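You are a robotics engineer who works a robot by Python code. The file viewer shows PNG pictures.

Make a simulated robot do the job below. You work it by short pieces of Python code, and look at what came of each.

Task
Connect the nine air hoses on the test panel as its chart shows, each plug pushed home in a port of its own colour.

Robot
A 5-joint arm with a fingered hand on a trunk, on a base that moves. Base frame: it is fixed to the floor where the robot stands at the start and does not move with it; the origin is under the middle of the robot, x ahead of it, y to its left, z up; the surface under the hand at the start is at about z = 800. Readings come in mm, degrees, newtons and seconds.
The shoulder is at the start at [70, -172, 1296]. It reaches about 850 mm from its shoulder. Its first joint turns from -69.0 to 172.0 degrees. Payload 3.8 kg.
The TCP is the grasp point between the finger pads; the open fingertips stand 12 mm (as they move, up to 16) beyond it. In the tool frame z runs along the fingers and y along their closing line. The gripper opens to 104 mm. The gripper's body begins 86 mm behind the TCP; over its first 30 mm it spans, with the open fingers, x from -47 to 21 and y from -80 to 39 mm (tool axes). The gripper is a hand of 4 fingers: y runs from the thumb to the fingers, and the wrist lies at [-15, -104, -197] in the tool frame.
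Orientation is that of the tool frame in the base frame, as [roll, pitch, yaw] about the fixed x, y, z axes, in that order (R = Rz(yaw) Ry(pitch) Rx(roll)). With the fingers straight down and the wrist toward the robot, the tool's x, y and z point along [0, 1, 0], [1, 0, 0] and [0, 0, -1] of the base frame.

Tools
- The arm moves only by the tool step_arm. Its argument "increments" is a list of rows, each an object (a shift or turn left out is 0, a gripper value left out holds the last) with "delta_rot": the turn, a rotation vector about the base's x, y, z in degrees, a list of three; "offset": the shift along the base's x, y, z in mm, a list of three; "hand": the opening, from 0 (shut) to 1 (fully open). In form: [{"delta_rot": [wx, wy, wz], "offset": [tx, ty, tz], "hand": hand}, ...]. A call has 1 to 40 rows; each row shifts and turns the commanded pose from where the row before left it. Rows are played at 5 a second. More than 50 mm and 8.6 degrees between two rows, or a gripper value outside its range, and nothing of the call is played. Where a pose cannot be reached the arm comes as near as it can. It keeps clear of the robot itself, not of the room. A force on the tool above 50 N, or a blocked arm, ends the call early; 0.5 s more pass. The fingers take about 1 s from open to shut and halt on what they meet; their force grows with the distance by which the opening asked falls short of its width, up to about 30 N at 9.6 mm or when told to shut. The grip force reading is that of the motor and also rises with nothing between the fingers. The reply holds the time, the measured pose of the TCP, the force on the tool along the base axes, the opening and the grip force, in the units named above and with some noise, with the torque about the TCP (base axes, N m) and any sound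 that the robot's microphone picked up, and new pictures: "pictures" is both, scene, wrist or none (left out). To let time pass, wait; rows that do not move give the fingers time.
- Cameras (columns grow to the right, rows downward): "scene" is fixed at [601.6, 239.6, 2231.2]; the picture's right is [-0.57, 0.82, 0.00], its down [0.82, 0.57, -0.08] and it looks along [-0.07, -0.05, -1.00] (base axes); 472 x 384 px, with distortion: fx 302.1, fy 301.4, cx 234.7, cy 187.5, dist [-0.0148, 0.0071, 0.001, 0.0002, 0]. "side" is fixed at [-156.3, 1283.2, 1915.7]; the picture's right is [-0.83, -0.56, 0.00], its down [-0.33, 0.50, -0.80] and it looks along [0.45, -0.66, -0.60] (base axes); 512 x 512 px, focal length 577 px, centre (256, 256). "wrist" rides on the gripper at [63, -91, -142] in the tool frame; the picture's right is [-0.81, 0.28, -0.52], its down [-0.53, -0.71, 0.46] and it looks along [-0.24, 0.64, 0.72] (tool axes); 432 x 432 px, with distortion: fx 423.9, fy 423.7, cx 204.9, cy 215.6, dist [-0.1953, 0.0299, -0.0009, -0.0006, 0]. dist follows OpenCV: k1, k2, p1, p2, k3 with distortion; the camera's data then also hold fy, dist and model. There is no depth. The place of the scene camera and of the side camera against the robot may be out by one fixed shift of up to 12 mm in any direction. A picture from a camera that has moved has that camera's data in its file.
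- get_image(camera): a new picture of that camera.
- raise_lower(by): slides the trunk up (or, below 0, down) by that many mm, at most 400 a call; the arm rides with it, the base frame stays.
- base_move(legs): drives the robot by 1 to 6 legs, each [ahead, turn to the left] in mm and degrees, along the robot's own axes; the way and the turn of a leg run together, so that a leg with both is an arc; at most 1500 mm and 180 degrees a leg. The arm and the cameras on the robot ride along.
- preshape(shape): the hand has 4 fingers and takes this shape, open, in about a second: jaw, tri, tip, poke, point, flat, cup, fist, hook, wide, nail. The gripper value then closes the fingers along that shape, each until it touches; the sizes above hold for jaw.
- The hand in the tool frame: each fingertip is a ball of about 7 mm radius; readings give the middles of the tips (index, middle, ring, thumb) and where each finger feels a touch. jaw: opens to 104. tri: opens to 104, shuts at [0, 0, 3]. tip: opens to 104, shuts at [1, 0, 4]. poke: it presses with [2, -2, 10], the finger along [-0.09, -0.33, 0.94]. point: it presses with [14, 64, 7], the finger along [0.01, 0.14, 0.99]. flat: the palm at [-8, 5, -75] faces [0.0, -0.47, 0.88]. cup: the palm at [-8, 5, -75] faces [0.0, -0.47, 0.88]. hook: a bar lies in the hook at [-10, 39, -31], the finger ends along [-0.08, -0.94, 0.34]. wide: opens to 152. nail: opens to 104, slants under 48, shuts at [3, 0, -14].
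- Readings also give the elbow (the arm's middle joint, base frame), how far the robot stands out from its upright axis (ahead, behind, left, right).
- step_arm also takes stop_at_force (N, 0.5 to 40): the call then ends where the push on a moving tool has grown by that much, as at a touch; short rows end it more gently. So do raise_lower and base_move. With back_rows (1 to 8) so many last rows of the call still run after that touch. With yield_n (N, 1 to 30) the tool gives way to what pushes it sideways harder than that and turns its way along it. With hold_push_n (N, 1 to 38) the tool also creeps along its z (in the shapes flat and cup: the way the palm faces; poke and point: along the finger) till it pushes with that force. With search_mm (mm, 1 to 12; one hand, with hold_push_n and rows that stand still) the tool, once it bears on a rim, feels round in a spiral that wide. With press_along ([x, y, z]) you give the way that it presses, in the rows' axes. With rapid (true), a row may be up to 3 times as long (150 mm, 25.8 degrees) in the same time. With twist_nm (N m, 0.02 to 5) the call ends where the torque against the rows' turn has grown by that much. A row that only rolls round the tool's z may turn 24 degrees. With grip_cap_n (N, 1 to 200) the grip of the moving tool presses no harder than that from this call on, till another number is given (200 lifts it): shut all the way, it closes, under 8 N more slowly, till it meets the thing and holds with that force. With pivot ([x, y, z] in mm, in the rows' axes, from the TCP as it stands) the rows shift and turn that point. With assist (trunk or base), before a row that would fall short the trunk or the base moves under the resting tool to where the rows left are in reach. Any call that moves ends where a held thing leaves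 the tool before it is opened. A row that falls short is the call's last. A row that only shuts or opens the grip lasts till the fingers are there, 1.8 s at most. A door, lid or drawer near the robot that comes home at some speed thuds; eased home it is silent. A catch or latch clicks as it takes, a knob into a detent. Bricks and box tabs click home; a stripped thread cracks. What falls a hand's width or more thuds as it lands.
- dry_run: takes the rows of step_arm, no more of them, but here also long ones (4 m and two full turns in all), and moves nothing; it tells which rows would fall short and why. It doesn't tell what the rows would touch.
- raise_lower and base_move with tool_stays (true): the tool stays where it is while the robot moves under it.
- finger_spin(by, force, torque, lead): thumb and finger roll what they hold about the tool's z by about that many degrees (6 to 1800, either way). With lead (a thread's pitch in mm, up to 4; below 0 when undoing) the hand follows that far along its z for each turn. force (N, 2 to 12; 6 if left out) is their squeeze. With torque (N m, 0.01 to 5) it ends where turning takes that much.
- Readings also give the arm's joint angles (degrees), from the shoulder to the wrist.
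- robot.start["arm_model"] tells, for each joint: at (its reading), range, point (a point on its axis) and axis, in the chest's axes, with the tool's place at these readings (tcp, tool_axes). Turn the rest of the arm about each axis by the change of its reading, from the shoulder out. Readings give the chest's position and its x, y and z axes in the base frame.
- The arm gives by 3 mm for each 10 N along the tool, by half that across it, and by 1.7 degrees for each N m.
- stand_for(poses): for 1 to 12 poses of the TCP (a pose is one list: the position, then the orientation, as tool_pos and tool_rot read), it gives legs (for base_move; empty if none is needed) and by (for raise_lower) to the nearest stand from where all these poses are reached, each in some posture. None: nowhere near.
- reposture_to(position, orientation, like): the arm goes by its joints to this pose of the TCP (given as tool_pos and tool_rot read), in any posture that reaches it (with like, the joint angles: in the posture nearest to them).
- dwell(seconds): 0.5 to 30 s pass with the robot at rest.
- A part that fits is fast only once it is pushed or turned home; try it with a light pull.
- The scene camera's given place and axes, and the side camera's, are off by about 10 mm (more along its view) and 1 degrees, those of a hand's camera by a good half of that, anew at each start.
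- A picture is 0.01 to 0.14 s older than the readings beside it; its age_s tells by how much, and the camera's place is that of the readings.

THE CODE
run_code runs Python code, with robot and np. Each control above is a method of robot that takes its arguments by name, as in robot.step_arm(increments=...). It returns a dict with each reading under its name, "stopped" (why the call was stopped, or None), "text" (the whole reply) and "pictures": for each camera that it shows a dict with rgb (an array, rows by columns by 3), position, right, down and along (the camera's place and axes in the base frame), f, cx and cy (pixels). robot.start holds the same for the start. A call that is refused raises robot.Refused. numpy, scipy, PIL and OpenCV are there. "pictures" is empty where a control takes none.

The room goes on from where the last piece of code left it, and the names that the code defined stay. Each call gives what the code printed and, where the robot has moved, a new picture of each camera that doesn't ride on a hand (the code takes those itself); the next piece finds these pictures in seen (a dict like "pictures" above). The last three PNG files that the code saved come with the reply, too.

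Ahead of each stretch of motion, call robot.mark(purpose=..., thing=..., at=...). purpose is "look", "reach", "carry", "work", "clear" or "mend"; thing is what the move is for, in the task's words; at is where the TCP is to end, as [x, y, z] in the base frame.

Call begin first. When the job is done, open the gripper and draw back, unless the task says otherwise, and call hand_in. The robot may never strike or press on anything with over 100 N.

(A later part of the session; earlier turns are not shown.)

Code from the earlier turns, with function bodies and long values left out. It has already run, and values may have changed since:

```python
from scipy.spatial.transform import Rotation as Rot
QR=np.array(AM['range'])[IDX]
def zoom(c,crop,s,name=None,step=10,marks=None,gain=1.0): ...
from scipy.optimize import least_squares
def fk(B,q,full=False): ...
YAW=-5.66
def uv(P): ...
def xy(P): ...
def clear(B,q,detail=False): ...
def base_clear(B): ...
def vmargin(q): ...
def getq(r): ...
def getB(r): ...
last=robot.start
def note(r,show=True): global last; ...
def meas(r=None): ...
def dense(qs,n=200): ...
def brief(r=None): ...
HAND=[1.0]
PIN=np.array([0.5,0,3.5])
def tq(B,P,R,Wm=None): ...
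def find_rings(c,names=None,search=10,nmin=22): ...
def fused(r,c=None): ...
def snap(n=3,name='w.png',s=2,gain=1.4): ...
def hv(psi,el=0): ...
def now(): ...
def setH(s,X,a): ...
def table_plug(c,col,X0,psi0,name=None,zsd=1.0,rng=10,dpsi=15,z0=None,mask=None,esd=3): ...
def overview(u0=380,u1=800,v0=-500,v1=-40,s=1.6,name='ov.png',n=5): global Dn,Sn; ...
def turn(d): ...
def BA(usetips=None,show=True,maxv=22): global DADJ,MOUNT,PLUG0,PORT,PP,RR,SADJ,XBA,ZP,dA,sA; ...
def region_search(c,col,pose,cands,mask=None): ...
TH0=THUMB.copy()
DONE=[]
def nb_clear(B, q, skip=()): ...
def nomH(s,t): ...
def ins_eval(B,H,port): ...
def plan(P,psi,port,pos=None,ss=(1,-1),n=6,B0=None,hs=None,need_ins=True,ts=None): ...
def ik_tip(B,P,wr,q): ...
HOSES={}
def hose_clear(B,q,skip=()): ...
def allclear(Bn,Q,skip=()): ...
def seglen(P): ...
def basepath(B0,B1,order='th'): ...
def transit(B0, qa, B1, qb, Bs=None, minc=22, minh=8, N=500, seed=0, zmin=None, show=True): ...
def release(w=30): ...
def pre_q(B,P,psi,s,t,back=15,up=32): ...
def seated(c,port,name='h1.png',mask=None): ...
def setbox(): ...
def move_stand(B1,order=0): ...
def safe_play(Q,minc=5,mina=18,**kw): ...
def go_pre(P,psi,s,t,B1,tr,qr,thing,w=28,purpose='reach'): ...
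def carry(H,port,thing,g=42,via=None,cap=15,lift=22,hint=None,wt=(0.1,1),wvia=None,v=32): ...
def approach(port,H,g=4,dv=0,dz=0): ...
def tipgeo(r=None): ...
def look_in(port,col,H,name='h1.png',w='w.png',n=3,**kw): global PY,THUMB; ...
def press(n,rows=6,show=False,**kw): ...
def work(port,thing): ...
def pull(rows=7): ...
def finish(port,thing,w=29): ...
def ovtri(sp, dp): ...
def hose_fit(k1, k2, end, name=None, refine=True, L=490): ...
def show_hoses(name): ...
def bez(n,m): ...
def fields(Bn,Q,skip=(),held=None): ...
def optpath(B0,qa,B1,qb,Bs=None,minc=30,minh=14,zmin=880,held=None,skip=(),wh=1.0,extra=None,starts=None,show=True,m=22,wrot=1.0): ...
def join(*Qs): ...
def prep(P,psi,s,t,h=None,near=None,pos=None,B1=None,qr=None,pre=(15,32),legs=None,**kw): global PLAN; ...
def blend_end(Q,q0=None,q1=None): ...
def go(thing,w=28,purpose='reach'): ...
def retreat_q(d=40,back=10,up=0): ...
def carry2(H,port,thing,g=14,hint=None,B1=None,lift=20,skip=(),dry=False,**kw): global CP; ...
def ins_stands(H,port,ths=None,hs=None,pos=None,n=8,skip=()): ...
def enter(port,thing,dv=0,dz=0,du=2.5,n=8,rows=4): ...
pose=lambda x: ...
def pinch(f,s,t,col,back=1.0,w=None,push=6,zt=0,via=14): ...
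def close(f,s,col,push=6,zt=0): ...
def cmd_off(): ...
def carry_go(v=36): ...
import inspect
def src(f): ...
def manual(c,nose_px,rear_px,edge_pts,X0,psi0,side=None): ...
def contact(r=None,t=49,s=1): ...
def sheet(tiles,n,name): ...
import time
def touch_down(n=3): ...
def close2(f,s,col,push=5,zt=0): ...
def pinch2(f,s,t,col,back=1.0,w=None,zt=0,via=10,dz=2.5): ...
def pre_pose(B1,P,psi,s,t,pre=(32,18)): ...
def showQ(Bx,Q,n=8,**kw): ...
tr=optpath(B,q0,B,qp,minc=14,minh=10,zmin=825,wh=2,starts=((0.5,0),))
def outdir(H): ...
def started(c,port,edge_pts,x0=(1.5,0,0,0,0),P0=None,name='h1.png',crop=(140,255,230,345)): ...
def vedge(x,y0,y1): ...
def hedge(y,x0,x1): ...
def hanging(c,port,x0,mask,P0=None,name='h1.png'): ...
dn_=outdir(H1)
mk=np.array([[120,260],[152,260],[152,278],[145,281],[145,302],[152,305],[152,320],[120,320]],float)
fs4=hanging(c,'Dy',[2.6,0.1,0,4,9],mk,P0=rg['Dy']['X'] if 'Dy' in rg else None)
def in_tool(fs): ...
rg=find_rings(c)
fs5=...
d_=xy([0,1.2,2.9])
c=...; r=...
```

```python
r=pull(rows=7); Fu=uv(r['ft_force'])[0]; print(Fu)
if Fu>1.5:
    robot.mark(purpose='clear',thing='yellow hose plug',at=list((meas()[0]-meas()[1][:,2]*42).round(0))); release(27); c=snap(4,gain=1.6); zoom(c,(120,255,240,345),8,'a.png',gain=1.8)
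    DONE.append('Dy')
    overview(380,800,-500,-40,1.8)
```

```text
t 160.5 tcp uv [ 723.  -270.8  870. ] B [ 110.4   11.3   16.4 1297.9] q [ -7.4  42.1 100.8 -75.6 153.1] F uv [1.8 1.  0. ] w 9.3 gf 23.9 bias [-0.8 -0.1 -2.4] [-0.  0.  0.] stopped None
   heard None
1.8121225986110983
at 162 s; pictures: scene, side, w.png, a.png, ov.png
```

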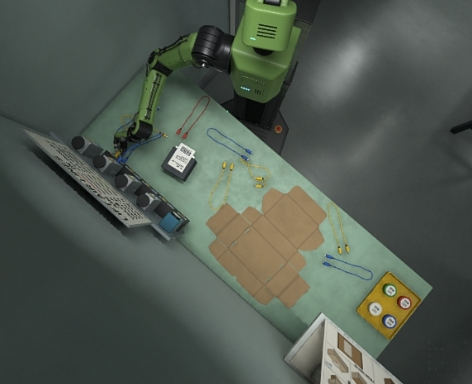

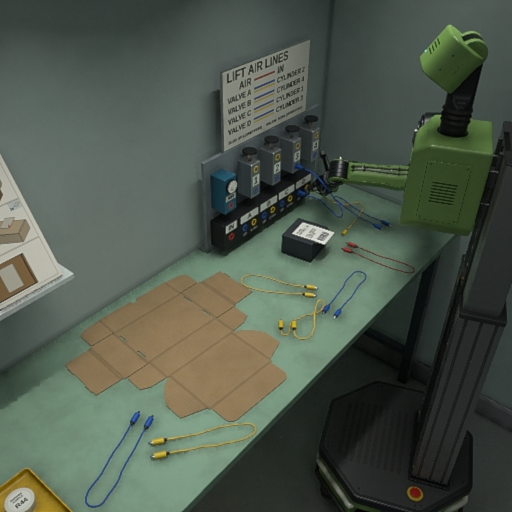

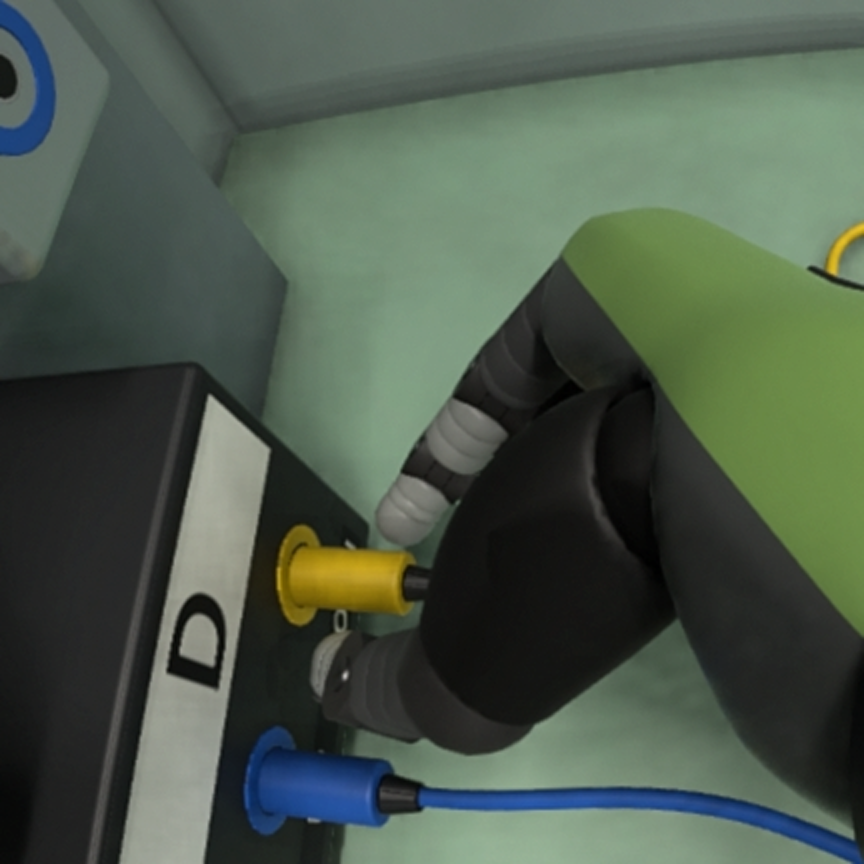

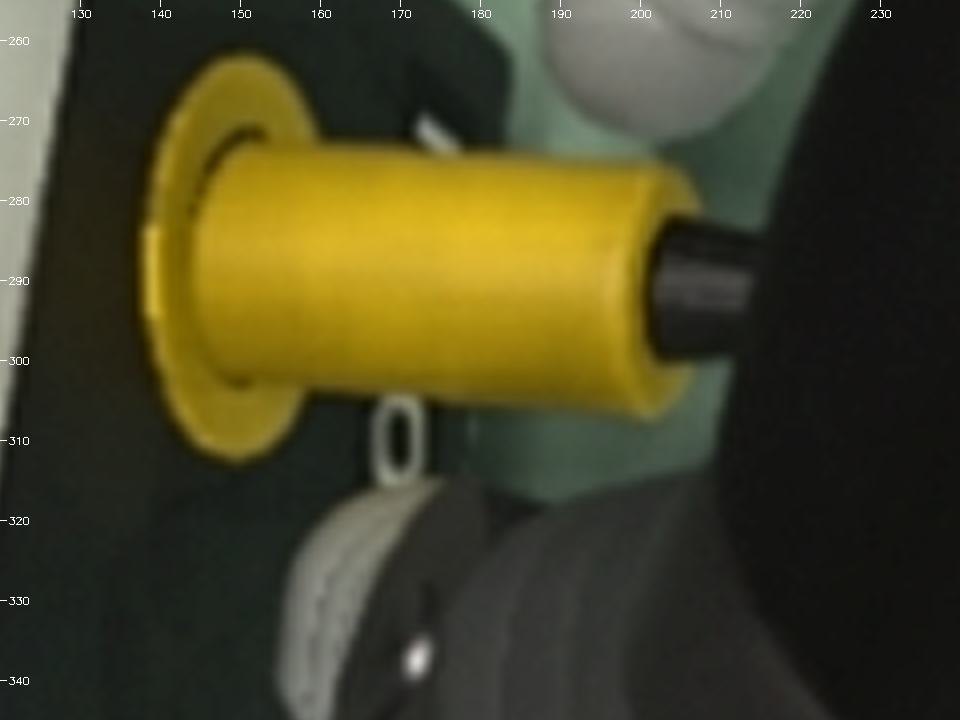

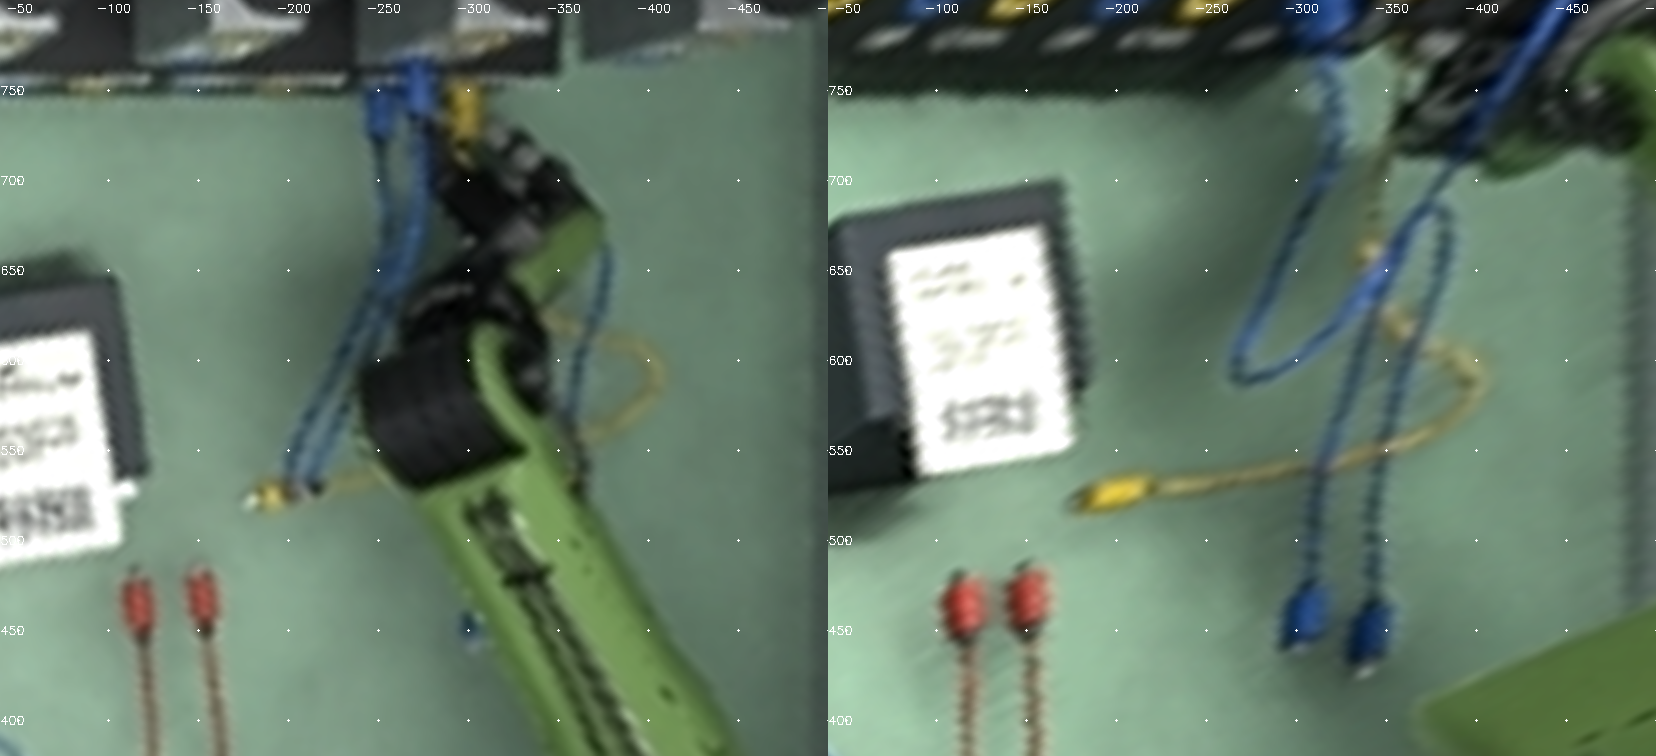

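```python
Xb=xy([526,-200,ZP]); psb=99+YAW
B=getB(last)
for pos_ in (None,):
    for s in (1,-1):
        print('---',s); plan(Xb,psb,'3y',ss=(s,),n=6)
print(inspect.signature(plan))
ps=[(x_,y_) for x_ in (-50,30,110) for y_ in (-60,10,100,200)]
for p_ in ps: print(p_,[round(float(np.min(base_clear(np.array([p_[0],p_[1],th_,1300.]))))) for th_ in (0,20,40,60,90)])
```

```text
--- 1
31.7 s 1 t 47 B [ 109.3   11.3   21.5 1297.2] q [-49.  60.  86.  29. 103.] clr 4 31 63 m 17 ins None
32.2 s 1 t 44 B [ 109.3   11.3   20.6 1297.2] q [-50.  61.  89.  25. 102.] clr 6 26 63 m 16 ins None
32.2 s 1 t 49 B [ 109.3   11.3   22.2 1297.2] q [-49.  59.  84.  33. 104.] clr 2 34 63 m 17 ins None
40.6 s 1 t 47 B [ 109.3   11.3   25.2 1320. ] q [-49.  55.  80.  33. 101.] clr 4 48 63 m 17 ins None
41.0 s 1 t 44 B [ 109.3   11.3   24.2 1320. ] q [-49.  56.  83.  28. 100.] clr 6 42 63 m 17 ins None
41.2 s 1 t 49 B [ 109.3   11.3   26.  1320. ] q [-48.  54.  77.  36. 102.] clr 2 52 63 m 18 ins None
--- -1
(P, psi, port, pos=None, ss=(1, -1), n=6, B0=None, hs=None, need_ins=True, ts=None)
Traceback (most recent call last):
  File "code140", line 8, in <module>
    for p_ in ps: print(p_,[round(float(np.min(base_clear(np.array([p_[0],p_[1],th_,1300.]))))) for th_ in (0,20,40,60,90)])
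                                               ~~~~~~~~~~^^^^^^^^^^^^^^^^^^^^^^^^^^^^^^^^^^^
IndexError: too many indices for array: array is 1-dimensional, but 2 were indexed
at 162 s; pictures: none, as the robot has not moved
```

```python
for p_ in ps: print(p_,[round(float(np.min(base_clear(np.array([[p_[0],p_[1],th_,1300.]]))))) for th_ in (-40,-20,0,20,40,60,90)])
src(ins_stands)
for s,t_ in ((1,47),(-1,53)):
    print('---',s); ins_stands(nomH(s,t_),'3y',n=10)
```

```text
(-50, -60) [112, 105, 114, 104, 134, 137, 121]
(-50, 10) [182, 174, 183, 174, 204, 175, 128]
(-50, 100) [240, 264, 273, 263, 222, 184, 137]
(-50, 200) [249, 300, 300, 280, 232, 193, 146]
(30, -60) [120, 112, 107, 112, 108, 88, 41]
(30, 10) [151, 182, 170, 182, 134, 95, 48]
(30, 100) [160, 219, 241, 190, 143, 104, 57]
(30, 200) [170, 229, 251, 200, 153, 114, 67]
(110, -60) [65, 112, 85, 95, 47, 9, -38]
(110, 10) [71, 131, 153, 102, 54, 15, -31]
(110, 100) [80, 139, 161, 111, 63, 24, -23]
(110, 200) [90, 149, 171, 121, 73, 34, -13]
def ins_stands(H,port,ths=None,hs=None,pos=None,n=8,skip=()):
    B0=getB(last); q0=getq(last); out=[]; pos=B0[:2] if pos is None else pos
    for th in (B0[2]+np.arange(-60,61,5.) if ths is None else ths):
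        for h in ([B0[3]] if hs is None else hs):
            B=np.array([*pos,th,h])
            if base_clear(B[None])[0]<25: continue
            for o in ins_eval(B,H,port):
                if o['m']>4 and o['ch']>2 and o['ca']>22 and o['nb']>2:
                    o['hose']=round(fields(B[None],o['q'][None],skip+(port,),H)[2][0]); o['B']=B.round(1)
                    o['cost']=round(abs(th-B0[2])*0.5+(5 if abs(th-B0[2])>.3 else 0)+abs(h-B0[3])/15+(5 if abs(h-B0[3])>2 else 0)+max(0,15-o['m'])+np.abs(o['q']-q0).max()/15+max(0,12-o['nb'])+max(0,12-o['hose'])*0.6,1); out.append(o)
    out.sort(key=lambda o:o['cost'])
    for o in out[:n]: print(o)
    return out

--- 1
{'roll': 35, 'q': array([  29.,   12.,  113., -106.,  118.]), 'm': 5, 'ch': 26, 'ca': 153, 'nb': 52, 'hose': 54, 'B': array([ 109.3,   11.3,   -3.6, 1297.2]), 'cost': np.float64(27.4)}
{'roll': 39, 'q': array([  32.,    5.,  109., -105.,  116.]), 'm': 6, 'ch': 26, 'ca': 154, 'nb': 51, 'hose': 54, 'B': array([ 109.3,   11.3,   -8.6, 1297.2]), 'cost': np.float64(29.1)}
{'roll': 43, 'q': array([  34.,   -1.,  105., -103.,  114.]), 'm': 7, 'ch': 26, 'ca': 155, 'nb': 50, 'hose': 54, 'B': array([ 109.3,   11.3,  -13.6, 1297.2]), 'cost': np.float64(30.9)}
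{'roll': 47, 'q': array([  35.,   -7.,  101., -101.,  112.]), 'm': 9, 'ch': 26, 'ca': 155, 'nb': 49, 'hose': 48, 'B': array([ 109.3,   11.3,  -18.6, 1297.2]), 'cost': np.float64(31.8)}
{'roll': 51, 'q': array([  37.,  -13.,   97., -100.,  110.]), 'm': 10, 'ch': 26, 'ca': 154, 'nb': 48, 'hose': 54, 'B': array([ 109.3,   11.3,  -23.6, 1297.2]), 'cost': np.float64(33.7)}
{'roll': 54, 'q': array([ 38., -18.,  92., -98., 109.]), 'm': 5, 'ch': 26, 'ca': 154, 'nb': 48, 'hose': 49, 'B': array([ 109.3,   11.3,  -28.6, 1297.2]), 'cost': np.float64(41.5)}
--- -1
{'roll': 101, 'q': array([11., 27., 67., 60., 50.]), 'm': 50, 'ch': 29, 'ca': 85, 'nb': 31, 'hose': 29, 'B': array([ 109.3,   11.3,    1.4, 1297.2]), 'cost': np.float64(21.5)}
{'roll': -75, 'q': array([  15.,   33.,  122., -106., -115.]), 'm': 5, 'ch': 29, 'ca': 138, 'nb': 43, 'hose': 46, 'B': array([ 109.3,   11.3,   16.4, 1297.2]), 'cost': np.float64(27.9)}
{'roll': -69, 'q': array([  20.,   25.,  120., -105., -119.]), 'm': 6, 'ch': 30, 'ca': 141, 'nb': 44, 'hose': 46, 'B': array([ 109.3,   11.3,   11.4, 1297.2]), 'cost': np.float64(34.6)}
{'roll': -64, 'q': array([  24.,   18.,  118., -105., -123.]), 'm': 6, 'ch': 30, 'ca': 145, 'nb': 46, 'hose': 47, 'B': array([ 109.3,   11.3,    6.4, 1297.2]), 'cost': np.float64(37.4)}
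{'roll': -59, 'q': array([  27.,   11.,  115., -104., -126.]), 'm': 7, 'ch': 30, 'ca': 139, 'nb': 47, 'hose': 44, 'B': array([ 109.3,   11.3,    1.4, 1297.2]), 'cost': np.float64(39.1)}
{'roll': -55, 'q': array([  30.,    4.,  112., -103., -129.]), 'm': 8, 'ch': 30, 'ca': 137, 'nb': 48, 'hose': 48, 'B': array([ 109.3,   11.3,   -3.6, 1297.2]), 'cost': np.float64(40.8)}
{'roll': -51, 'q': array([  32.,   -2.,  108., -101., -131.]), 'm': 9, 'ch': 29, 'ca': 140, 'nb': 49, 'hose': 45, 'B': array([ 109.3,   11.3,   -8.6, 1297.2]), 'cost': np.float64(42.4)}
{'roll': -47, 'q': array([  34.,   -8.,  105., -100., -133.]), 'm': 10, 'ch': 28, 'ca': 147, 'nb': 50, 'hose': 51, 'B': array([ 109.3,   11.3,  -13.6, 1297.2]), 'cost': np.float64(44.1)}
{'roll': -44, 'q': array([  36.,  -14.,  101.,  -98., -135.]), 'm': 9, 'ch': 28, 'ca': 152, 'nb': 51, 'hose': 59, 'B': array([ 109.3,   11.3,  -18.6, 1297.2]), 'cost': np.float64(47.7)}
at 162 s; pictures: none, as the robot has not moved
```

```python
Hn_=nomH(1,47)
for h_ in (1150,1225,1300,1360,1420,1480):
    row=[]
    for th_ in (-20,-10,0,10,20,30,40,50):
        Bx=np.r_[B[:2],th_,h_]; o=[o_ for o_ in ins_eval(Bx,Hn_,'3y') if o_['m']>3 and o_['ch']>2 and o_['ca']>20 and o_['nb']>2]
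        row.append(' '.join('r%d/m%d'%(o_['roll'],o_['m']) for o_ in o) or '-')
    print(h_,' | '.join('%-16s'%x_ for x_ in row))
print(QR)
```

```text
1150 -                | -                | -                | -                | -                | -                | -                | -               
1225 -                | -                | -                | -                | -                | -                | -                | -               
1300 r48/m10          | r40/m7           | r31/m4           | -                | -                | -                | -                | -               
1360 r48/m15          | r41/m18          | r32/m16          | r23/m13          | r11/m10          | -                | -                | -               
1420 r47/m15          | r41/m26          | r34/m27          | r26/m25          | r17/m16          | -                | -                | -               
1480 r46/m16          | r41/m26          | r35/m38          | r29/m30          | r22/m12          | -                | -                | -               
[[ -66.  170.]
 [ -23.  147.]
 [   2.  144.]
 [-115.  115.]
 [-172.  172.]]
at 162 s; pictures: none, as the robot has not moved
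```

```python
RP={}
def reach(P,psi,s,t,B1=None,qr=None,pre=(32,20),Bs=None,legs=None,**kw):
    B,q0,pin,R0,bias=now(); B1=B if B1 is None else np.array(B1,float); qp,qg=pre_pose(B1,P,psi,s,t,pre); qa=q0 if qr is None else qr
    tr=optpath(B,qa,B1,qp,Bs=Bs,**{'minc':22,'minh':14,'zmin':850,'wh':2,'starts':((0.5,0),(0.5,1)),**kw}); RP.update(P=P,psi=psi,s=s,t=t,B1=B1,qr=qr,pre=pre,tr=tr,legs=legs)
    showQ(B,join(dense([q0,qa],12),tr['Q1']) if qr is not None else tr['Q1'])
    if tr['move']: showQ(B1,tr['Q2'])
def reach_go(thing,w=27,purpose='reach',v=42):
    L=RP; tr=L['tr']; robot.mark(purpose=purpose,thing=thing,at=list(np.round(L['P'],0))); q0=getq(last)
    Q=join(dense([q0,L['qr']],12),tr['Q1']) if L['qr'] is not None else tr['Q1']
    safe_play(Q,v=v,hand=None if abs(HAND[0]*104-w)<1 else w/104,grip_cap_n=200)
    if tr['move']:
        if L['legs']: drive(L['legs'],L['B1'],tr['order'])
        else: move_stand(L['B1'],tr['order'])
        qp,qg=pre_pose(getB(last),L['P'],L['psi'],L['s'],L['t'],L['pre']); safe_play(blend_end(tr['Q2'],getq(last),qp),v=v)
    brief(); return snap(4,gain=1.6)
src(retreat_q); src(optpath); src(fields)
B=getB(last); qr=retreat_q(30,10,25)
reach(Xb,psb,1,47,B1=np.r_[B[:2],22.0,B[3]],qr=qr)
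```

```text
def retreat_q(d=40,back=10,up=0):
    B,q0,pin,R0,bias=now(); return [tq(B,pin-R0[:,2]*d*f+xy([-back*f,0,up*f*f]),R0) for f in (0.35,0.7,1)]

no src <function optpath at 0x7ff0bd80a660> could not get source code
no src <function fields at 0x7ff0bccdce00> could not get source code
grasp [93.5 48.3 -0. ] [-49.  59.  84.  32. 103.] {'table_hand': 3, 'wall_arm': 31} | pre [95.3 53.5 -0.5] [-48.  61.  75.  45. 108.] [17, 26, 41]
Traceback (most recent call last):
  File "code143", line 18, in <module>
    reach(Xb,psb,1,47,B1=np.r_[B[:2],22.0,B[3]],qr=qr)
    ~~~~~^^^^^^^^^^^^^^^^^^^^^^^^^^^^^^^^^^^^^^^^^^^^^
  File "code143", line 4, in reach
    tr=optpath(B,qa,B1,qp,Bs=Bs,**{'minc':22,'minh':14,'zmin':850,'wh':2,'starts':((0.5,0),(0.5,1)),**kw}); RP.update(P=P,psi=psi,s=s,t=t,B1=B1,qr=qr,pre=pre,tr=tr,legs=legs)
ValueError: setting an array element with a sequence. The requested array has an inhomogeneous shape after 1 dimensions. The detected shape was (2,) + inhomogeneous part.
at 162 s; pictures: none, as the robot has not moved
```

```python
def reach(P,psi,s,t,B1=None,qr=None,pre=(32,20),Bs=None,legs=None,**kw):
    B,q0,pin,R0,bias=now(); B1=B if B1 is None else np.array(B1,float); qp,qg=pre_pose(B1,P,psi,s,t,pre); qa=q0 if qr is None else qr[-1]
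    tr=optpath(B,qa,B1,qp,Bs=Bs,**{'minc':22,'minh':14,'zmin':850,'wh':2,'starts':((0.5,0),(0.5,1)),**kw}); RP.update(P=P,psi=psi,s=s,t=t,B1=B1,qr=qr,pre=pre,tr=tr,legs=legs)
    showQ(B,join(dense([q0]+list(qr),20),tr['Q1']) if qr is not None else tr['Q1'])
    if tr['move']: showQ(B1,tr['Q2'])
def reach_go(thing,w=27,purpose='reach',v=42):
    L=RP; tr=L['tr']; robot.mark(purpose=purpose,thing=thing,at=list(np.round(L['P'],0))); q0=getq(last)
    Q=join(dense([q0]+list(L['qr']),20),tr['Q1']) if L['qr'] is not None else tr['Q1']
    safe_play(Q,v=v,hand=None if abs(HAND[0]*104-w)<1 else w/104,grip_cap_n=200)
    if tr['move']:
        if L['legs']: drive(L['legs'],L['B1'],tr['order'])
        else: move_stand(L['B1'],tr['order'])
        qp,qg=pre_pose(getB(last),L['P'],L['psi'],L['s'],L['t'],L['pre']); safe_play(blend_end(tr['Q2'],getq(last),qp),v=v)
    brief(); return snap(4,gain=1.6)
reach(Xb,psb,1,47,B1=np.r_[B[:2],22.0,B[3]],qr=qr,pre=(26,22))
```

```text
grasp [93.5 48.3 -0. ] [-49.  59.  84.  32. 103.] {'table_hand': 3, 'wall_arm': 31} | pre [95.5 54.2 -0.5] [-48.  61.  76.  45. 108.] [19, 31, 37]
path cost 64000 order 0 length 389 clr hand 19 (inner 20) arm 31 hoses -3 (inner -3) margin 10 mid q [-34.  59. 108. -50. 162.] 
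   pinch [[693, -275, 915], [683, -269, 854], [656, -274, 855], [683, -219, 855], [685, -254, 837], [607, -220, 841], [530, -226, 829]]
hand [ 6. 23. 36. 47. 51. 43. 43. 43.] min 6 arm min 33 hoses [ 0. 10. 27. 16. 12. 14. 14. 24.] min -0 margin 10
    [[726, -270, 870], [709, -273, 888], [695, -275, 908], [684, -276, 887], [681, -274, 865], [682, -269, 855], [678, -267, 855], [656, -274, 855]]
hand [43. 29. 23. 21. 21. 22. 22. 17.] min 17 arm min 31 hoses [12. 11. 18. 14. 14. 14. 17. 40.] min -1 margin 10
    [[683, -219, 855], [701, -252, 841], [698, -260, 837], [679, -251, 837], [645, -234, 840], [608, -220, 841], [570, -215, 839], [530, -226, 829]]
at 162 s; pictures: none, as the robot has not moved
```

```python
reach(Xb,psb,1,47,B1=np.r_[B[:2],22.0,B[3]],qr=qr,pre=(26,22),minh=12,zmin=845,starts=((0.7,[540,-300,880]),(0.85,[520,-280,860]),(0.6,[560,-320,900]),(0.75,2)))
```

```text
grasp [93.5 48.3 -0. ] [-49.  59.  84.  32. 103.] {'table_hand': 3, 'wall_arm': 31} | pre [95.5 54.2 -0.5] [-48.  61.  76.  45. 108.] [19, 31, 37]
path cost 5870 order 0 length 392 clr hand 19 (inner 22) arm 30 hoses 10 (inner 10) margin 10 mid q [-33.  61.  76.  14. 151.] 
   pinch [[693, -275, 915], [678, -253, 844], [668, -310, 845], [698, -253, 845], [620, -231, 842], [562, -215, 845], [530, -226, 829]]
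hand [ 6. 31. 43. 48. 36. 30. 27. 22.] min 6 arm min 30 hoses [ 0. 20. 18. 11. 14. 11. 16. 43.] min -0 margin 11
    [[726, -270, 870], [700, -274, 901], [689, -278, 892], [683, -273, 864], [680, -260, 847], [677, -251, 844], [675, -263, 846], [668, -310, 845]]
hand [22. 22. 23. 25. 27. 28. 26. 17.] min 17 arm min 31 hoses [ 9.  9. 16. 15. 16. 15. 23. 40.] min 9 margin 18
    [[698, -253, 845], [669, -248, 842], [641, -239, 841], [613, -228, 843], [585, -219, 845], [563, -215, 845], [545, -216, 841], [530, -226, 829]]
at 162 s; pictures: none, as the robot has not moved
```

```python
qp,qg=pre_pose(RP['B1'],Xb,psb,1,47,(26,22))
Q=dense([qr[-1],qp],12)
for Bx in (B,RP['B1']):
    ch,ca,cn,P_=allclear(np.tile(Bx,(len(Q),1)),Q); F=fields(np.tile(Bx,(len(Q),1)),Q)
    for i in range(len(Q)): print(Q[i].round(0),P_[i].round(0),'hand %.0f arm %.0f hoses %.0f'%(ch[i],ca[i],cn[i]),[np.round(f_[i],0) for f_ in F[:3]],clear(Bx,Q[i],True))
print(list(HOSES.keys()))
```

```text
grasp [93.5 48.3 -0. ] [-49.  59.  84.  32. 103.] {'table_hand': 3, 'wall_arm': 31} | pre [95.5 54.2 -0.5] [-48.  61.  76.  45. 108.] [19, 31, 37]
[-15.  49. 113. -83. 162.] [ 693. -275.  915.] hand 38 arm 81 hoses 33 [np.float64(40.0), np.float64(81.0), np.float64(33.0)] {}
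[-18.  50. 110. -72. 157.] [ 700. -270.  895.] hand 31 arm 73 hoses 14 [np.float64(34.0), np.float64(73.0), np.float64(13.0)] {'manifold_hand': 51}
[-21.  51. 107. -60. 152.] [ 702. -264.  876.] hand 30 arm 66 hoses -2 [np.float64(29.0), np.float64(66.0), np.float64(-2.0)] {'manifold_hand': 44}
[-24.  52. 103. -48. 147.] [ 697. -259.  859.] hand 34 arm 59 hoses 3 [np.float64(31.0), np.float64(59.0), np.float64(4.0)] {'table_hand': 49, 'wall_arm': 57, 'manifold_hand': 43}
[-27.  54. 100. -37. 142.] [ 688. -254.  844.] hand 32 arm 52 hoses 10 [np.float64(31.0), np.float64(52.0), np.float64(11.0)] {'table_hand': 34, 'wall_arm': 50, 'manifold_hand': 46}
[-30.  55.  97. -25. 137.] [ 673. -250.  831.] hand 20 arm 46 hoses 19 [np.float64(19.0), np.float64(46.0), np.float64(17.0)] {'table_hand': 22, 'wall_arm': 44, 'manifold_hand': 55}
[-33.  56.  93. -13. 133.] [ 654. -248.  822.] hand 10 arm 40 hoses 30 [np.float64(10.0), np.float64(40.0), np.float64(27.0)] {'table_hand': 12, 'wall_arm': 38}
[-36.  57.  90.  -2. 128.] [ 630. -247.  815.] hand 3 arm 35 hoses 43 [np.float64(4.0), np.float64(35.0), np.float64(40.0)] {'table_hand': 6, 'wall_arm': 33}
[-39.  58.  86.  10. 123.] [ 602. -249.  812.] hand 0 arm 29 hoses 52 [np.float64(1.0), np.float64(29.0), np.float64(49.0)] {'table_hand': 3, 'wall_arm': 27}
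[-42.  59.  83.  22. 118.] [ 571. -252.  813.] hand 1 arm 25 hoses 61 [np.float64(3.0), np.float64(25.0), np.float64(58.0)] {'table_hand': 4, 'wall_arm': 23}
[-45.  60.  80.  33. 113.] [ 538. -258.  819.] hand 7 arm 20 hoses 63 [np.float64(9.0), np.float64(20.0), np.float64(66.0)] {'table_hand': 9, 'wall_arm': 18}
[-48.  61.  76.  45. 108.] [ 504. -266.  829.] hand 17 arm -2 hoses 63 [np.float64(19.0), np.float64(-2.0), np.float64(82.0)] {'table_hand': 19, 'wall_arm': -4}
[-15.  49. 113. -83. 162.] [ 720. -216.  915.] hand 12 arm 102 hoses -5 [np.float64(15.0), np.float64(102.0), np.float64(-8.0)] {'manifold_hand': 34, 'cyl3_hand': 47, 'cyl4_hand': 60}
[-18.  50. 110. -72. 157.] [ 726. -210.  895.] hand 5 arm 94 hoses -9 [np.float64(6.0), np.float64(94.0), np.float64(-12.0)] {'manifold_hand': 22, 'cyl3_hand': 53, 'cyl4_hand': 57}
[-21.  51. 107. -60. 152.] [ 727. -204.  876.] hand 4 arm 86 hoses -9 [np.float64(2.0), np.float64(86.0), np.float64(-6.0)] {'manifold_hand': 16, 'cyl4_hand': 59}
[-24.  52. 103. -48. 147.] [ 722. -199.  859.] hand 9 arm 78 hoses -9 [np.float64(4.0), np.float64(78.0), np.float64(-8.0)] {'table_hand': 49, 'manifold_hand': 14}
[-27.  54. 100. -37. 142.] [ 712. -196.  844.] hand 19 arm 71 hoses -4 [np.float64(12.0), np.float64(71.0), np.float64(-1.0)] {'table_hand': 34, 'manifold_hand': 19}
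[-30.  55.  97. -25. 137.] [ 697. -193.  831.] hand 20 arm 64 hoses 2 [np.float64(19.0), np.float64(64.0), np.float64(-1.0)] {'table_hand': 22, 'manifold_hand': 28}
[-33.  56.  93. -13. 133.] [ 678. -193.  822.] hand 10 arm 58 hoses -4 [np.float64(10.0), np.float64(58.0), np.float64(-7.0)] {'table_hand': 12, 'wall_arm': 56, 'manifold_hand': 43}
[-36.  57.  90.  -2. 128.] [ 654. -195.  815.] hand 3 arm 52 hoses 8 [np.float64(4.0), np.float64(52.0), np.float64(5.0)] {'table_hand': 6, 'wall_arm': 50, 'manifold_hand': 59}
[-39.  58.  86.  10. 123.] [ 626. -199.  812.] hand 0 arm 46 hoses 18 [np.float64(1.0), np.float64(46.0), np.float64(15.0)] {'table_hand': 3, 'wall_arm': 44}
[-42.  59.  83.  22. 118.] [ 596. -205.  813.] hand 1 arm 41 hoses 22 [np.float64(3.0), np.float64(41.0), np.float64(19.0)] {'table_hand': 4, 'wall_arm': 39}
[-45.  60.  80.  33. 113.] [ 564. -214.  819.] hand 7 arm 37 hoses 27 [np.float64(9.0), np.float64(37.0), np.float64(24.0)] {'table_hand': 9, 'wall_arm': 35}
[-48.  61.  76.  45. 108.] [ 530. -226.  829.] hand 17 arm 31 hoses 40 [np.float64(19.0), np.float64(31.0), np.float64(37.0)] {'table_hand': 19, 'wall_arm': 29}
['3b']
at 162 s; pictures: none, as the robot has not moved
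```

```python
def PR(Bx,q):
    p,R=fk(Bx,q)[:2]; return p+R@PIN,R
def mids(B0,qa,B1,qb,n=6000,sd=(10,10,10,14,14),mh=16,mc=22,ma=26,zmin=835,held=None,skip=(),seed=0,show=6,fr=(0,1)):
    rng=np.random.default_rng(seed); f_=rng.uniform(*fr,size=(n,1)); Qm=qa+(qb-qa)*f_+rng.normal(size=(n,5))*np.array(sd); Qm=Qm[vmargin(Qm)>8]
    ok=np.ones(len(Qm),bool); Ps=[]
    for g_ in (0,0.5,1):
        Bx=B0+(B1-B0)*g_; F=fields(np.tile(Bx,(len(Qm),1)),Qm,skip,held); P_=np.array([uv(PR(Bx,q)[0]) for q in Qm]); Ps.append(P_)
        ok&=(F[0]>mc)&(F[1]>ma)&(F[2]>mh)&(P_[:,2]>zmin)
    Pa=uv(PR(B0,qa)[0]); Pb=uv(PR(B1,qb)[0]); cost=np.linalg.norm(Ps[0]-Pa,axis=1)+np.linalg.norm(Ps[2]-Pb,axis=1)+1.0*(np.abs(Qm-qa).sum(1)+np.abs(Qm-qb).sum(1))
    ii=np.argsort(np.where(ok,cost,1e9))[:show]; print(ok.sum(),'free')
    for i in ii: print(Qm[i].round(0),Ps[0][i].round(0),Ps[2][i].round(0),round(cost[i]))
    return Qm[ii]
t0=time.time(); M_=mids(B,qr[-1],RP['B1'],qp); print(time.time()-t0)
F=fields(B[None],qp[None]); print(len(F),[np.shape(x_) for x_ in F])
```

```text
57 free
[-35.  55. 118. -83. 161.] [ 580. -317.  852.] [ 611. -269.  852.] 504
[-28.  56. 120. -94. 154.] [ 608. -321.  893.] [ 640. -270.  893.] 531
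[ -18.   52.  116. -101.  121.] [ 623. -319.  899.] [ 654. -267.  899.] 537
[-31.  59. 109. -78. 145.] [ 627. -358.  859.] [ 662. -305.  859.] 541
[-35.  60.  76.  55. 114.] [ 572. -207.  912.] [ 593. -161.  912.] 546
[-32.  59. 104. -66. 155.] [ 645. -358.  846.] [ 680. -303.  846.] 551
6.224494934082031
5 [(1,), (1,), (1,), (1, 3), (1, 3, 3)]
at 162 s; pictures: none, as the robot has not moved
```

```python
qr=retreat_q(25,12,12)
reach(Xb,psb,1,47,B1=np.r_[B[:2],22.0,B[3]],qr=qr,pre=(26,22),minh=10,minc=18,zmin=832,starts=((0.02,[585,-317,860]),(0.15,[600,-320,870]),(0.05,[615,-320,895])))
```

```text
grasp [93.5 48.3 -0. ] [-49.  59.  84.  32. 103.] {'table_hand': 3, 'wall_arm': 31} | pre [95.5 54.2 -0.5] [-48.  61.  76.  45. 108.] [19, 31, 37]
path cost 4234 order 0 length 322 clr hand 18 (inner 18) arm 31 hoses 10 (inner 10) margin 12 mid q [-34.  60. 102. -47. 145.] 
   pinch [[695, -274, 898], [672, -297, 862], [658, -313, 834], [688, -258, 834], [674, -243, 831], [625, -220, 831], [530, -226, 829]]
hand [ 6. 22. 36. 44. 52. 46. 33. 22.] min 6 arm min 32 hoses [ 0.  7. 17. 12.  9. 23. 39. 52.] min 0 margin 13
    [[726, -270, 870], [710, -272, 882], [696, -275, 895], [688, -281, 886], [679, -290, 873], [670, -299, 858], [663, -308, 845], [658, -313, 834]]
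hand [22. 20. 19. 19. 19. 19. 19. 17.] min 17 arm min 31 hoses [12. 16. 14. 13.  8. 20. 19. 40.] min 7 margin 18
    [[688, -258, 834], [684, -258, 832], [680, -251, 831], [672, -240, 831], [653, -228, 831], [626, -220, 831], [587, -219, 831], [530, -226, 829]]
at 162 s; pictures: none, as the robot has not moved
```

```python
from scipy.interpolate import CubicSpline
def mkhose(pts,n=90):
    P_=np.array([xy(p) for p in pts],float); s_=np.r_[0,np.cumsum(np.linalg.norm(np.diff(P_,axis=0),axis=1))]; return CubicSpline(s_,P_)(np.linspace(0,s_[-1],n))
HOSES['y1']=mkhose([(712,-272,870),(680,-275,868),(650,-287,858),(625,-315,835),(610,-350,812),(598,-385,803),(580,-400,803),(558,-375,803),(545,-320,803),(537,-275,803)])
def bez3(a,c1,c2,b,m):
    s=np.linspace(0,1,m)[:,None]; return (1-s)**3*a[...,None,:]+3*s*(1-s)**2*c1[...,None,:]+3*s*s*(1-s)*c2[...,None,:]+s**3*b[...,None,:]
def opt2(B0,qa,B1,qb,inits,Bs=None,minc=20,mina=26,minh=12,zmin=840,held=None,skip=(),wh=2.0,m=20,wq=0.6,it=40,mm=8):
    B0=np.array(B0,float); B1=np.array(B1,float); move=np.abs(B1-B0).max()>0.4 or Bs is not None
    def sweep(order):
        if Bs is not None: return np.array(Bs)
        Bm=np.r_[B1[:3],B0[3]] if order==0 else np.r_[B0[:3],B1[3]]; n1=int(min(14,2+abs(B1[2]-B0[2])/2.5)); n2=int(min(10,2+abs(B1[3]-B0[3])/25))
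        return np.vstack([np.linspace(B0,Bm,n1 if order==0 else n2),np.linspace(Bm,B1,n2 if order==0 else n1)])
    ends=[[float(v[0]) for v in fields(Bx[None],q[None],skip,held)[:3]]+[float(PR(Bx,q)[0][2]),float(vmargin(q[None])[0])] for Bx,q in((B0,qa),(B1,qb))]
    def build(X,SW):
        N=len(X); A=np.tile(qa,(N,1)); Z=np.tile(qb,(N,1))
        if move:
            qm=X[:,10:15]; Q=np.concatenate([bez3(A,X[:,0:5],X[:,5:10],qm,m),np.repeat(qm[:,None],len(SW),1),bez3(qm,X[:,15:20],X[:,20:25],Z,m)],1); Bn=np.vstack([np.tile(B0,(m,1)),SW,np.tile(B1,(m,1))])
        else: Q=bez3(A,X[:,0:5],X[:,5:10],Z,2*m); Bn=np.tile(B0,(2*m,1))
        return Bn,Q
    def RES(X,SW):
        Bn,Q=build(X,SW); N,K=Q.shape[:2]; F=fields(np.tile(Bn,(N,1)),Q.reshape(-1,5),skip,held); ch,ca,cn=[v.reshape(N,K) for v in F[:3]]; P_=F[3].reshape(N,K,3); mg=vmargin(Q.reshape(-1,5)).reshape(N,K)
        d0=np.linalg.norm(P_-P_[:,:1],axis=2); d1=np.linalg.norm(P_-P_[:,-1:],axis=2)
        lim=lambda L,i,sl:np.minimum(L,np.minimum(ends[0][i]+d0*sl,ends[1][i]+d1*sl)-0.5)
        dP=np.diff(P_,axis=1); dQ=np.diff(Q,axis=1); w=np.ones(K-1)
        if move: w[m-1:m+len(SW)]=0.25
        out=[(dP*w[:,None]).reshape(N,-1)*0.55,dQ.reshape(N,-1)*wq,np.maximum(0,lim(minc,0,0.25)-ch)*3,np.maximum(0,lim(mina,1,0.1)-ca)*3,np.maximum(0,lim(minh,2,0.15)-cn)*wh,np.maximum(0,lim(zmin,3,0.4)-P_[...,2])*1.5,np.maximum(0,min(mm,ends[0][4],ends[1][4])-mg)*6]
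        return np.concatenate(out,1)
    best=None
    for init in inits:
      for order in ((0,1) if (move and Bs is None and abs(B1[2]-B0[2])>0.4 and abs(B1[3]-B0[3])>2) else (0,)):
        SW=sweep(order) if move else None; vs=[np.array(v,float) for v in init]
        if move:
            qm=vs[-1] if len(vs)<3 else vs[1]; v1=vs[0] if len(vs)>1 else (qa+qm)/2; v2=vs[2] if len(vs)>2 else (qm+qb)/2
            k1=(v1-(qa+qm)/2)*4/3; k2=(v2-(qm+qb)/2)*4/3
            x=np.r_[qa+(qm-qa)/3+k1,qa+(qm-qa)*2/3+k1,qm,qm+(qb-qm)/3+k2,qm+(qb-qm)*2/3+k2]
        else: k1=(vs[0]-(qa+qb)/2)*4/3; x=np.r_[qa+(qb-qa)/3+k1,qa+(qb-qa)*2/3+k1]
        lam=1.0; r0=RES(x[None],SW)[0]; c0=r0@r0
        for k in range(it):
            h=0.4; Rr=RES(np.vstack([x+np.eye(len(x))*h,x-np.eye(len(x))*h]),SW); J=((Rr[:len(x)]-Rr[len(x):])/(2*h)).T; Hs=J.T@J; g=J.T@r0
            lams=lam*np.array([0.03,0.2,1,5,30,200]); Xs=np.array([x-np.linalg.solve(Hs+np.eye(len(x))*l,g) for l in lams]); Rr=RES(Xs,SW); cs=(Rr**2).sum(1); i=cs.argmin()
            if cs[i]>c0-0.002*c0:
                if cs[i]<c0: x,r0,c0=Xs[i],Rr[i],cs[i]
                break
            x,r0,c0,lam=Xs[i],Rr[i],cs[i],lams[i]
        if best is None or c0<best[0]: best=(c0,x,order,SW)
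    c0,x,order,SW=best; tr=dict(move=move,order=order,cost=c0)
    if move:
        tr['Q1']=bez3(qa,x[0:5],x[5:10],x[10:15],100); tr['Q2']=bez3(x[10:15],x[15:20],x[20:25],qb,100); F=fields(SW,np.tile(x[10:15],(len(SW),1)),skip,held)
        print('cost %.0f order %d mid q'%(c0,order),x[10:15].round(0),'sweep hand %.0f arm %.0f hoses %.0f'%tuple(v.min() for v in F[:3]))
    else: tr['Q1']=bez3(qa,x[0:5],x[5:10],qb,160); print('cost %.0f'%c0)
    return tr
def qat(Bx,qa,qb,f_,P_=None,dz=0):
    q=qa+(qb-qa)*f_; p,R=PR(Bx,q); return tq(Bx,(p if P_ is None else xy(P_))+[0,0,dz],R)
F=fields(B[None],qp[None]); print(F[3],uv(PR(B,qp)[0]))
B1=RP['B1']; qa=qr[-1]; t0=time.time()
inits=[[qat(B,qa,qp,0.4,dz=70),qat(B,qa,qp,0.8,dz=50)],[qat(B,qa,qp,0.3,[640,-290,900]),qat(B,qa,qp,0.6,[600,-290,890])],[qat(B,qa,qp,0.05,[610,-320,895])]]
tr=opt2(B,qa,B1,qp,inits,zmin=835); print(time.time()-t0); showQ(B,tr['Q1']); showQ(B1,tr['Q2'])
```

```text
[[ 503.61 -266.04  828.79]] [ 503.61 -266.04  828.79]
Traceback (most recent call last):
  File "code149", line 57, in <module>
    tr=opt2(B,qa,B1,qp,inits,zmin=835); print(time.time()-t0); showQ(B,tr['Q1']); showQ(B1,tr['Q2'])
  File "code149", line 37, in opt2
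    lam=1.0; r0=RES(x[None],SW)[0]; c0=r0@r0
                ~~~^^^^^^^^^^^^
  File "code149", line 21, in RES
    Bn,Q=build(X,SW); N,K=Q.shape[:2]; F=fields(np.tile(Bn,(N,1)),Q.reshape(-1,5),skip,held); ch,ca,cn=[v.reshape(N,K) for v in F[:3]]; P_=F[3].reshape(N,K,3); mg=vmargin(Q.reshape(-1,5)).reshape(N,K)
                                         ~~~~~~^^^^^^^^^^^^^^^^^^^^^^^^^^^^^^^^^^^^^^^^^^^^^
ValueError: 'x' must be finite, check for nan or inf values
at 162 s; pictures: none, as the robot has not moved
```

```python
print(inits)
def ikp(Bx,q,Pt,wr=0.25):
    q0_=q.copy(); R0_=PR(Bx,q)[1]
    def res_(x):
        p,R=PR(Bx,x); return np.r_[p-Pt,np.degrees(Rot.from_matrix(R@R0_.T).as_rotvec())*wr,(x-q0_)*0.05]
    return least_squares(res_,np.clip(q,QR[:,0]+6,QR[:,1]-6),bounds=(QR[:,0]+5,QR[:,1]-5)).x
def qat(Bx,qa,qb,f_,P_=None,dz=0):
    q=qa+(qb-qa)*f_; p,R=PR(Bx,q); return ikp(Bx,q,(p if P_ is None else xy(P_))+[0,0,dz])
t0=time.time()
inits=[[qat(B,qa,qp,0.4,dz=70),qat(B,qa,qp,0.8,dz=50)],[qat(B,qa,qp,0.3,[640,-290,900]),qat(B,qa,qp,0.6,[600,-290,890])],[qat(B,qa,qp,0.05,[610,-320,895])]]
for ini in inits:
    tr=opt2(B,qa,B1,qp,[ini],zmin=835); showQ(B,tr['Q1']); showQ(B1,tr['Q2'])
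print(time.time()-t0)
```

```text
[[array([-40.91,  76.7 , 109.83, -39.63, 165.88]), array([-42.99,  65.68,  78.97,  36.38, 127.04])], [None, None], [array([ -51.37,   78.16,  120.6 ,  -69.32, -159.43])]]
cost 7276 order 0 mid q [-45.  56.  78.  47. 130.] sweep hand 20 arm 24 hoses 10
hand [36. 34. 27. 22. 27. 42. 22. 20.] min 17 arm min 23 hoses [19. 27. 25. 15.  3.  7. -1. 18.] min -5 margin 8
    [[695, -274, 898], [697, -283, 903], [704, -285, 901], [709, -283, 892], [704, -276, 877], [677, -264, 858], [618, -247, 844], [511, -228, 851]]
hand [20. 23. 27. 29. 29. 28. 24. 17.] min 17 arm min 31 hoses [13. 14. 16. 17. 19. 22. 27. 22.] min 13 margin 18
    [[533, -188, 851], [554, -208, 847], [565, -219, 845], [567, -222, 844], [562, -221, 843], [553, -219, 840], [542, -220, 836], [530, -226, 829]]
cost 1507 order 0 mid q [-32.  64.  80.  33. 134.] sweep hand 29 arm 27 hoses 13
hand [36. 39. 39. 37. 36. 35. 39. 56.] min 35 arm min 26 hoses [19. 13. 16. 23. 13. 13. 16. 20.] min 12 margin 12
    [[695, -274, 898], [692, -260, 899], [692, -247, 901], [695, -232, 901], [695, -216, 898], [691, -203, 895], [678, -203, 896], [650, -225, 908]]
hand [29. 46. 61. 73. 60. 45. 31. 17.] min 17 arm min 26 hoses [13. 23. 17. 13. 15. 18. 27. 22.] min 13 margin 14
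    [[672, -171, 908], [645, -211, 903], [624, -231, 897], [606, -240, 886], [587, -243, 872], [569, -241, 857], [550, -236, 842], [530, -226, 829]]
cost 11013 order 0 mid q [-35.  56. 120. -89. 164.] sweep hand 59 arm 37 hoses 23
hand [36. 49. 62. 76. 76. 71. 65. 57.] min 36 arm min 37 hoses [19. 23. 24. 24. 25. 29. 36. 50.] min 19 margin 8
    [[695, -274, 898], [682, -282, 896], [669, -290, 894], [655, -297, 892], [640, -304, 888], [622, -311, 883], [602, -317, 877], [577, -325, 869]]
hand [57. 39. 28. 23. 19. 17. 16. 17.] min 16 arm min 31 hoses [25.  4.  4.  7.  2. -3. 10. 22.] min -4 margin 8
    [[609, -277, 869], [639, -241, 851], [656, -212, 840], [661, -192, 835], [651, -184, 831], [627, -187, 829], [589, -201, 828], [530, -226, 829]]
6.6712048053741455
at 162 s; pictures: none, as the robot has not moved
```

```python
qm=qat(B,qa,qp,0.05,[600,-325,895]); inits=[[(qa+qm)/2,qm,qat(B1,qm,qp,0.5,[640,-225,895])]]
qm2=qat(B,qa,qp,0.25,[640,-305,900]); inits.append([(qa+qm2)/2,qm2,qat(B1,qm2,qp,0.55,[630,-228,895])])
qm3=qat(B,qa,qp,0.8,[590,-270,895]); inits.append([qat(B,qa,qm3,0.5,[680,-260,900]),qm3,(qm3+qp)/2])
TR=[]
for ini in inits:
    tr=opt2(B,qa,B1,qp,[ini],zmin=835,it=80,mina=24); showQ(B,tr['Q1']); showQ(B1,tr['Q2']); TR.append(tr)
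```

```text
cost 3095 order 0 mid q [-37.  63. 122. -85. 164.] sweep hand 82 arm 24 hoses 25
hand [36. 50. 63. 76. 83. 82. 81. 79.] min 36 arm min 24 hoses [19. 25. 27. 28. 31. 35. 41. 49.] min 19 margin 8
    [[695, -274, 898], [682, -281, 898], [668, -288, 897], [655, -294, 896], [641, -301, 895], [628, -307, 894], [614, -313, 893], [600, -319, 891]]
hand [79. 74. 69. 53. 33. 20. 20. 17.] min 17 arm min 28 hoses [28. 46. 39. 14. 14.  8. 11. 22.] min 8 margin 8
    [[631, -269, 891], [600, -299, 886], [601, -297, 881], [612, -273, 865], [620, -240, 845], [615, -215, 832], [593, -211, 832], [530, -226, 829]]
cost 1371 order 0 mid q [-34.  65. 112. -47. 155.] sweep hand 25 arm 24 hoses 11
hand [36. 39. 42. 45. 48. 50. 52. 55.] min 36 arm min 24 hoses [19. 16. 14. 14. 14. 15. 16. 19.] min 14 margin 11
    [[695, -274, 898], [692, -269, 898], [689, -264, 898], [686, -259, 898], [684, -254, 898], [681, -249, 898], [679, -244, 897], [677, -239, 895]]
hand [32. 20. 27. 49. 68. 77. 59. 17.] min 17 arm min 23 hoses [16. 13. 11. 17. 17. 14. 13. 22.] min 11 margin 14
    [[700, -181, 895], [693, -190, 881], [667, -193, 878], [635, -199, 884], [605, -209, 891], [577, -220, 889], [553, -226, 871], [530, -226, 829]]
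cost 2512 order 0 mid q [-51.  91.  87.  23. 124.] sweep hand 30 arm 25 hoses 12
hand [36. 35. 32. 27. 20. 24. 28. 60.] min 19 arm min 16 hoses [19. 30. 42. 47. 23. 11. 14. 23.] min 11 margin 10
    [[695, -274, 898], [696, -248, 922], [699, -249, 934], [700, -245, 930], [690, -234, 913], [670, -226, 898], [649, -232, 895], [628, -248, 894]]
hand [30. 43. 60. 80. 71. 57. 39. 17.] min 17 arm min 24 hoses [17. 25. 19. 15. 13. 15. 23. 22.] min 13 margin 13
    [[652, -195, 894], [628, -207, 896], [607, -218, 896], [587, -225, 891], [570, -229, 883], [555, -229, 869], [542, -227, 851], [530, -226, 829]]
at 162 s; pictures: none, as the robot has not moved
```

```python
TR2=[]
qmA=TR[1]['Q1'][-1]; qmA=ikp(B,qmA,xy([665,-250,910])); qmB=ikp(B,np.array([-32,64,80,33,134.]),xy([610,-262,905]))
for ini in ([(qa+qmA)/2,qmA,ikp(B1,(qmA+qp)/2,xy([610,-225,905]))],[ikp(B,(qa+qmB)/2,xy([680,-235,908])),qmB,ikp(B1,(qmB+qp)/2,xy([570,-240,880]))]):
    tr=opt2(B,qa,B1,qp,[ini],zmin=835,it=80,mina=22,minh=20,wh=1.2,mm=6); showQ(B,tr['Q1']); showQ(B1,tr['Q2']); TR2.append(tr)
```

```text
cost 2772 order 0 mid q [-35.  67. 112. -48. 163.] sweep hand 24 arm 21 hoses 11
hand [36. 40. 42. 43. 44. 46. 49. 54.] min 36 arm min 21 hoses [19. 22. 25. 27. 28. 26. 22. 16.] min 16 margin 9
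    [[695, -274, 898], [692, -274, 902], [690, -272, 906], [688, -269, 910], [687, -264, 912], [685, -258, 911], [682, -253, 906], [677, -248, 898]]
hand [30. 19. 25. 45. 67. 85. 62. 17.] min 17 arm min 21 hoses [17.  9. 14. 25. 33. 29. 13. 22.] min 8 margin 9
    [[701, -191, 898], [697, -192, 884], [671, -193, 889], [640, -200, 903], [610, -210, 913], [583, -219, 907], [558, -223, 880], [530, -226, 829]]
cost 1382 order 0 mid q [-35.  66.  77.  41. 121.] sweep hand 45 arm 22 hoses 20
hand [36. 27. 26. 23. 27. 36. 51. 75.] min 23 arm min 22 hoses [19. 20. 21. 16. 21. 24. 30. 30.] min 16 margin 12
    [[695, -274, 898], [705, -259, 906], [703, -231, 903], [697, -216, 902], [689, -215, 906], [677, -223, 910], [657, -232, 911], [626, -237, 905]]
hand [45. 62. 78. 87. 79. 66. 47. 17.] min 17 arm min 22 hoses [23. 28. 31. 26. 21. 20. 25. 22.] min 20 margin 15
    [[649, -185, 905], [624, -200, 904], [599, -210, 903], [577, -217, 898], [558, -222, 890], [543, -226, 878], [534, -228, 859], [530, -226, 829]]
at 162 s; pictures: none, as the robot has not moved
```

```python
RP.update(P=Xb,psi=psb,s=1,t=47,B1=B1,qr=qr,pre=(26,22),tr=TR2[1],legs=None)
c=reach_go('yellow hose plug',v=38)
f=table_plug(c,'y',Xb,psb,'h1.png',mask=TH0+[-6,22],esd=1)
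```

```text
path clr hand 6 arm 22 plugs/hoses 0 margin 12 [[726, -270, 870], [702, -271, 905], [703, -232, 903], [689, -215, 905], [626, -237, 905]]
grasp [93.6 48.7 -0. ] [-49.  59.  84.  32. 104.] {'table_hand': 2, 'wall_arm': 31} | pre [95.5 54.6 -0.5] [-48.  61.  76.  45. 109.] [18, 30, 18]
  path clr hand 17 arm 21 plugs/hoses 20 margin 15 [[648, -186, 902], [604, -209, 901], [565, -221, 893], [539, -227, 871], [530, -226, 829]]
t 170.1 tcp uv [ 530.8 -227.8  831.3] B [ 109.9   11.    21.9 1295.5] q [-48.   61.2  76.1  45.4 108.8] F uv [-0.   0.5  0.4] w 28.3 gf 0.1 bias [-1.5  0.9 -0. ] [-0.  -0.1  0. ] stopped None
on bench [ 525.82 -195.61  806.93] [93.42  0.13] sd [0.47 0.8  0.92 0.71 0.83] 74 74 0.23
at 170 s; pictures: scene, side, w.png, h1.png
```

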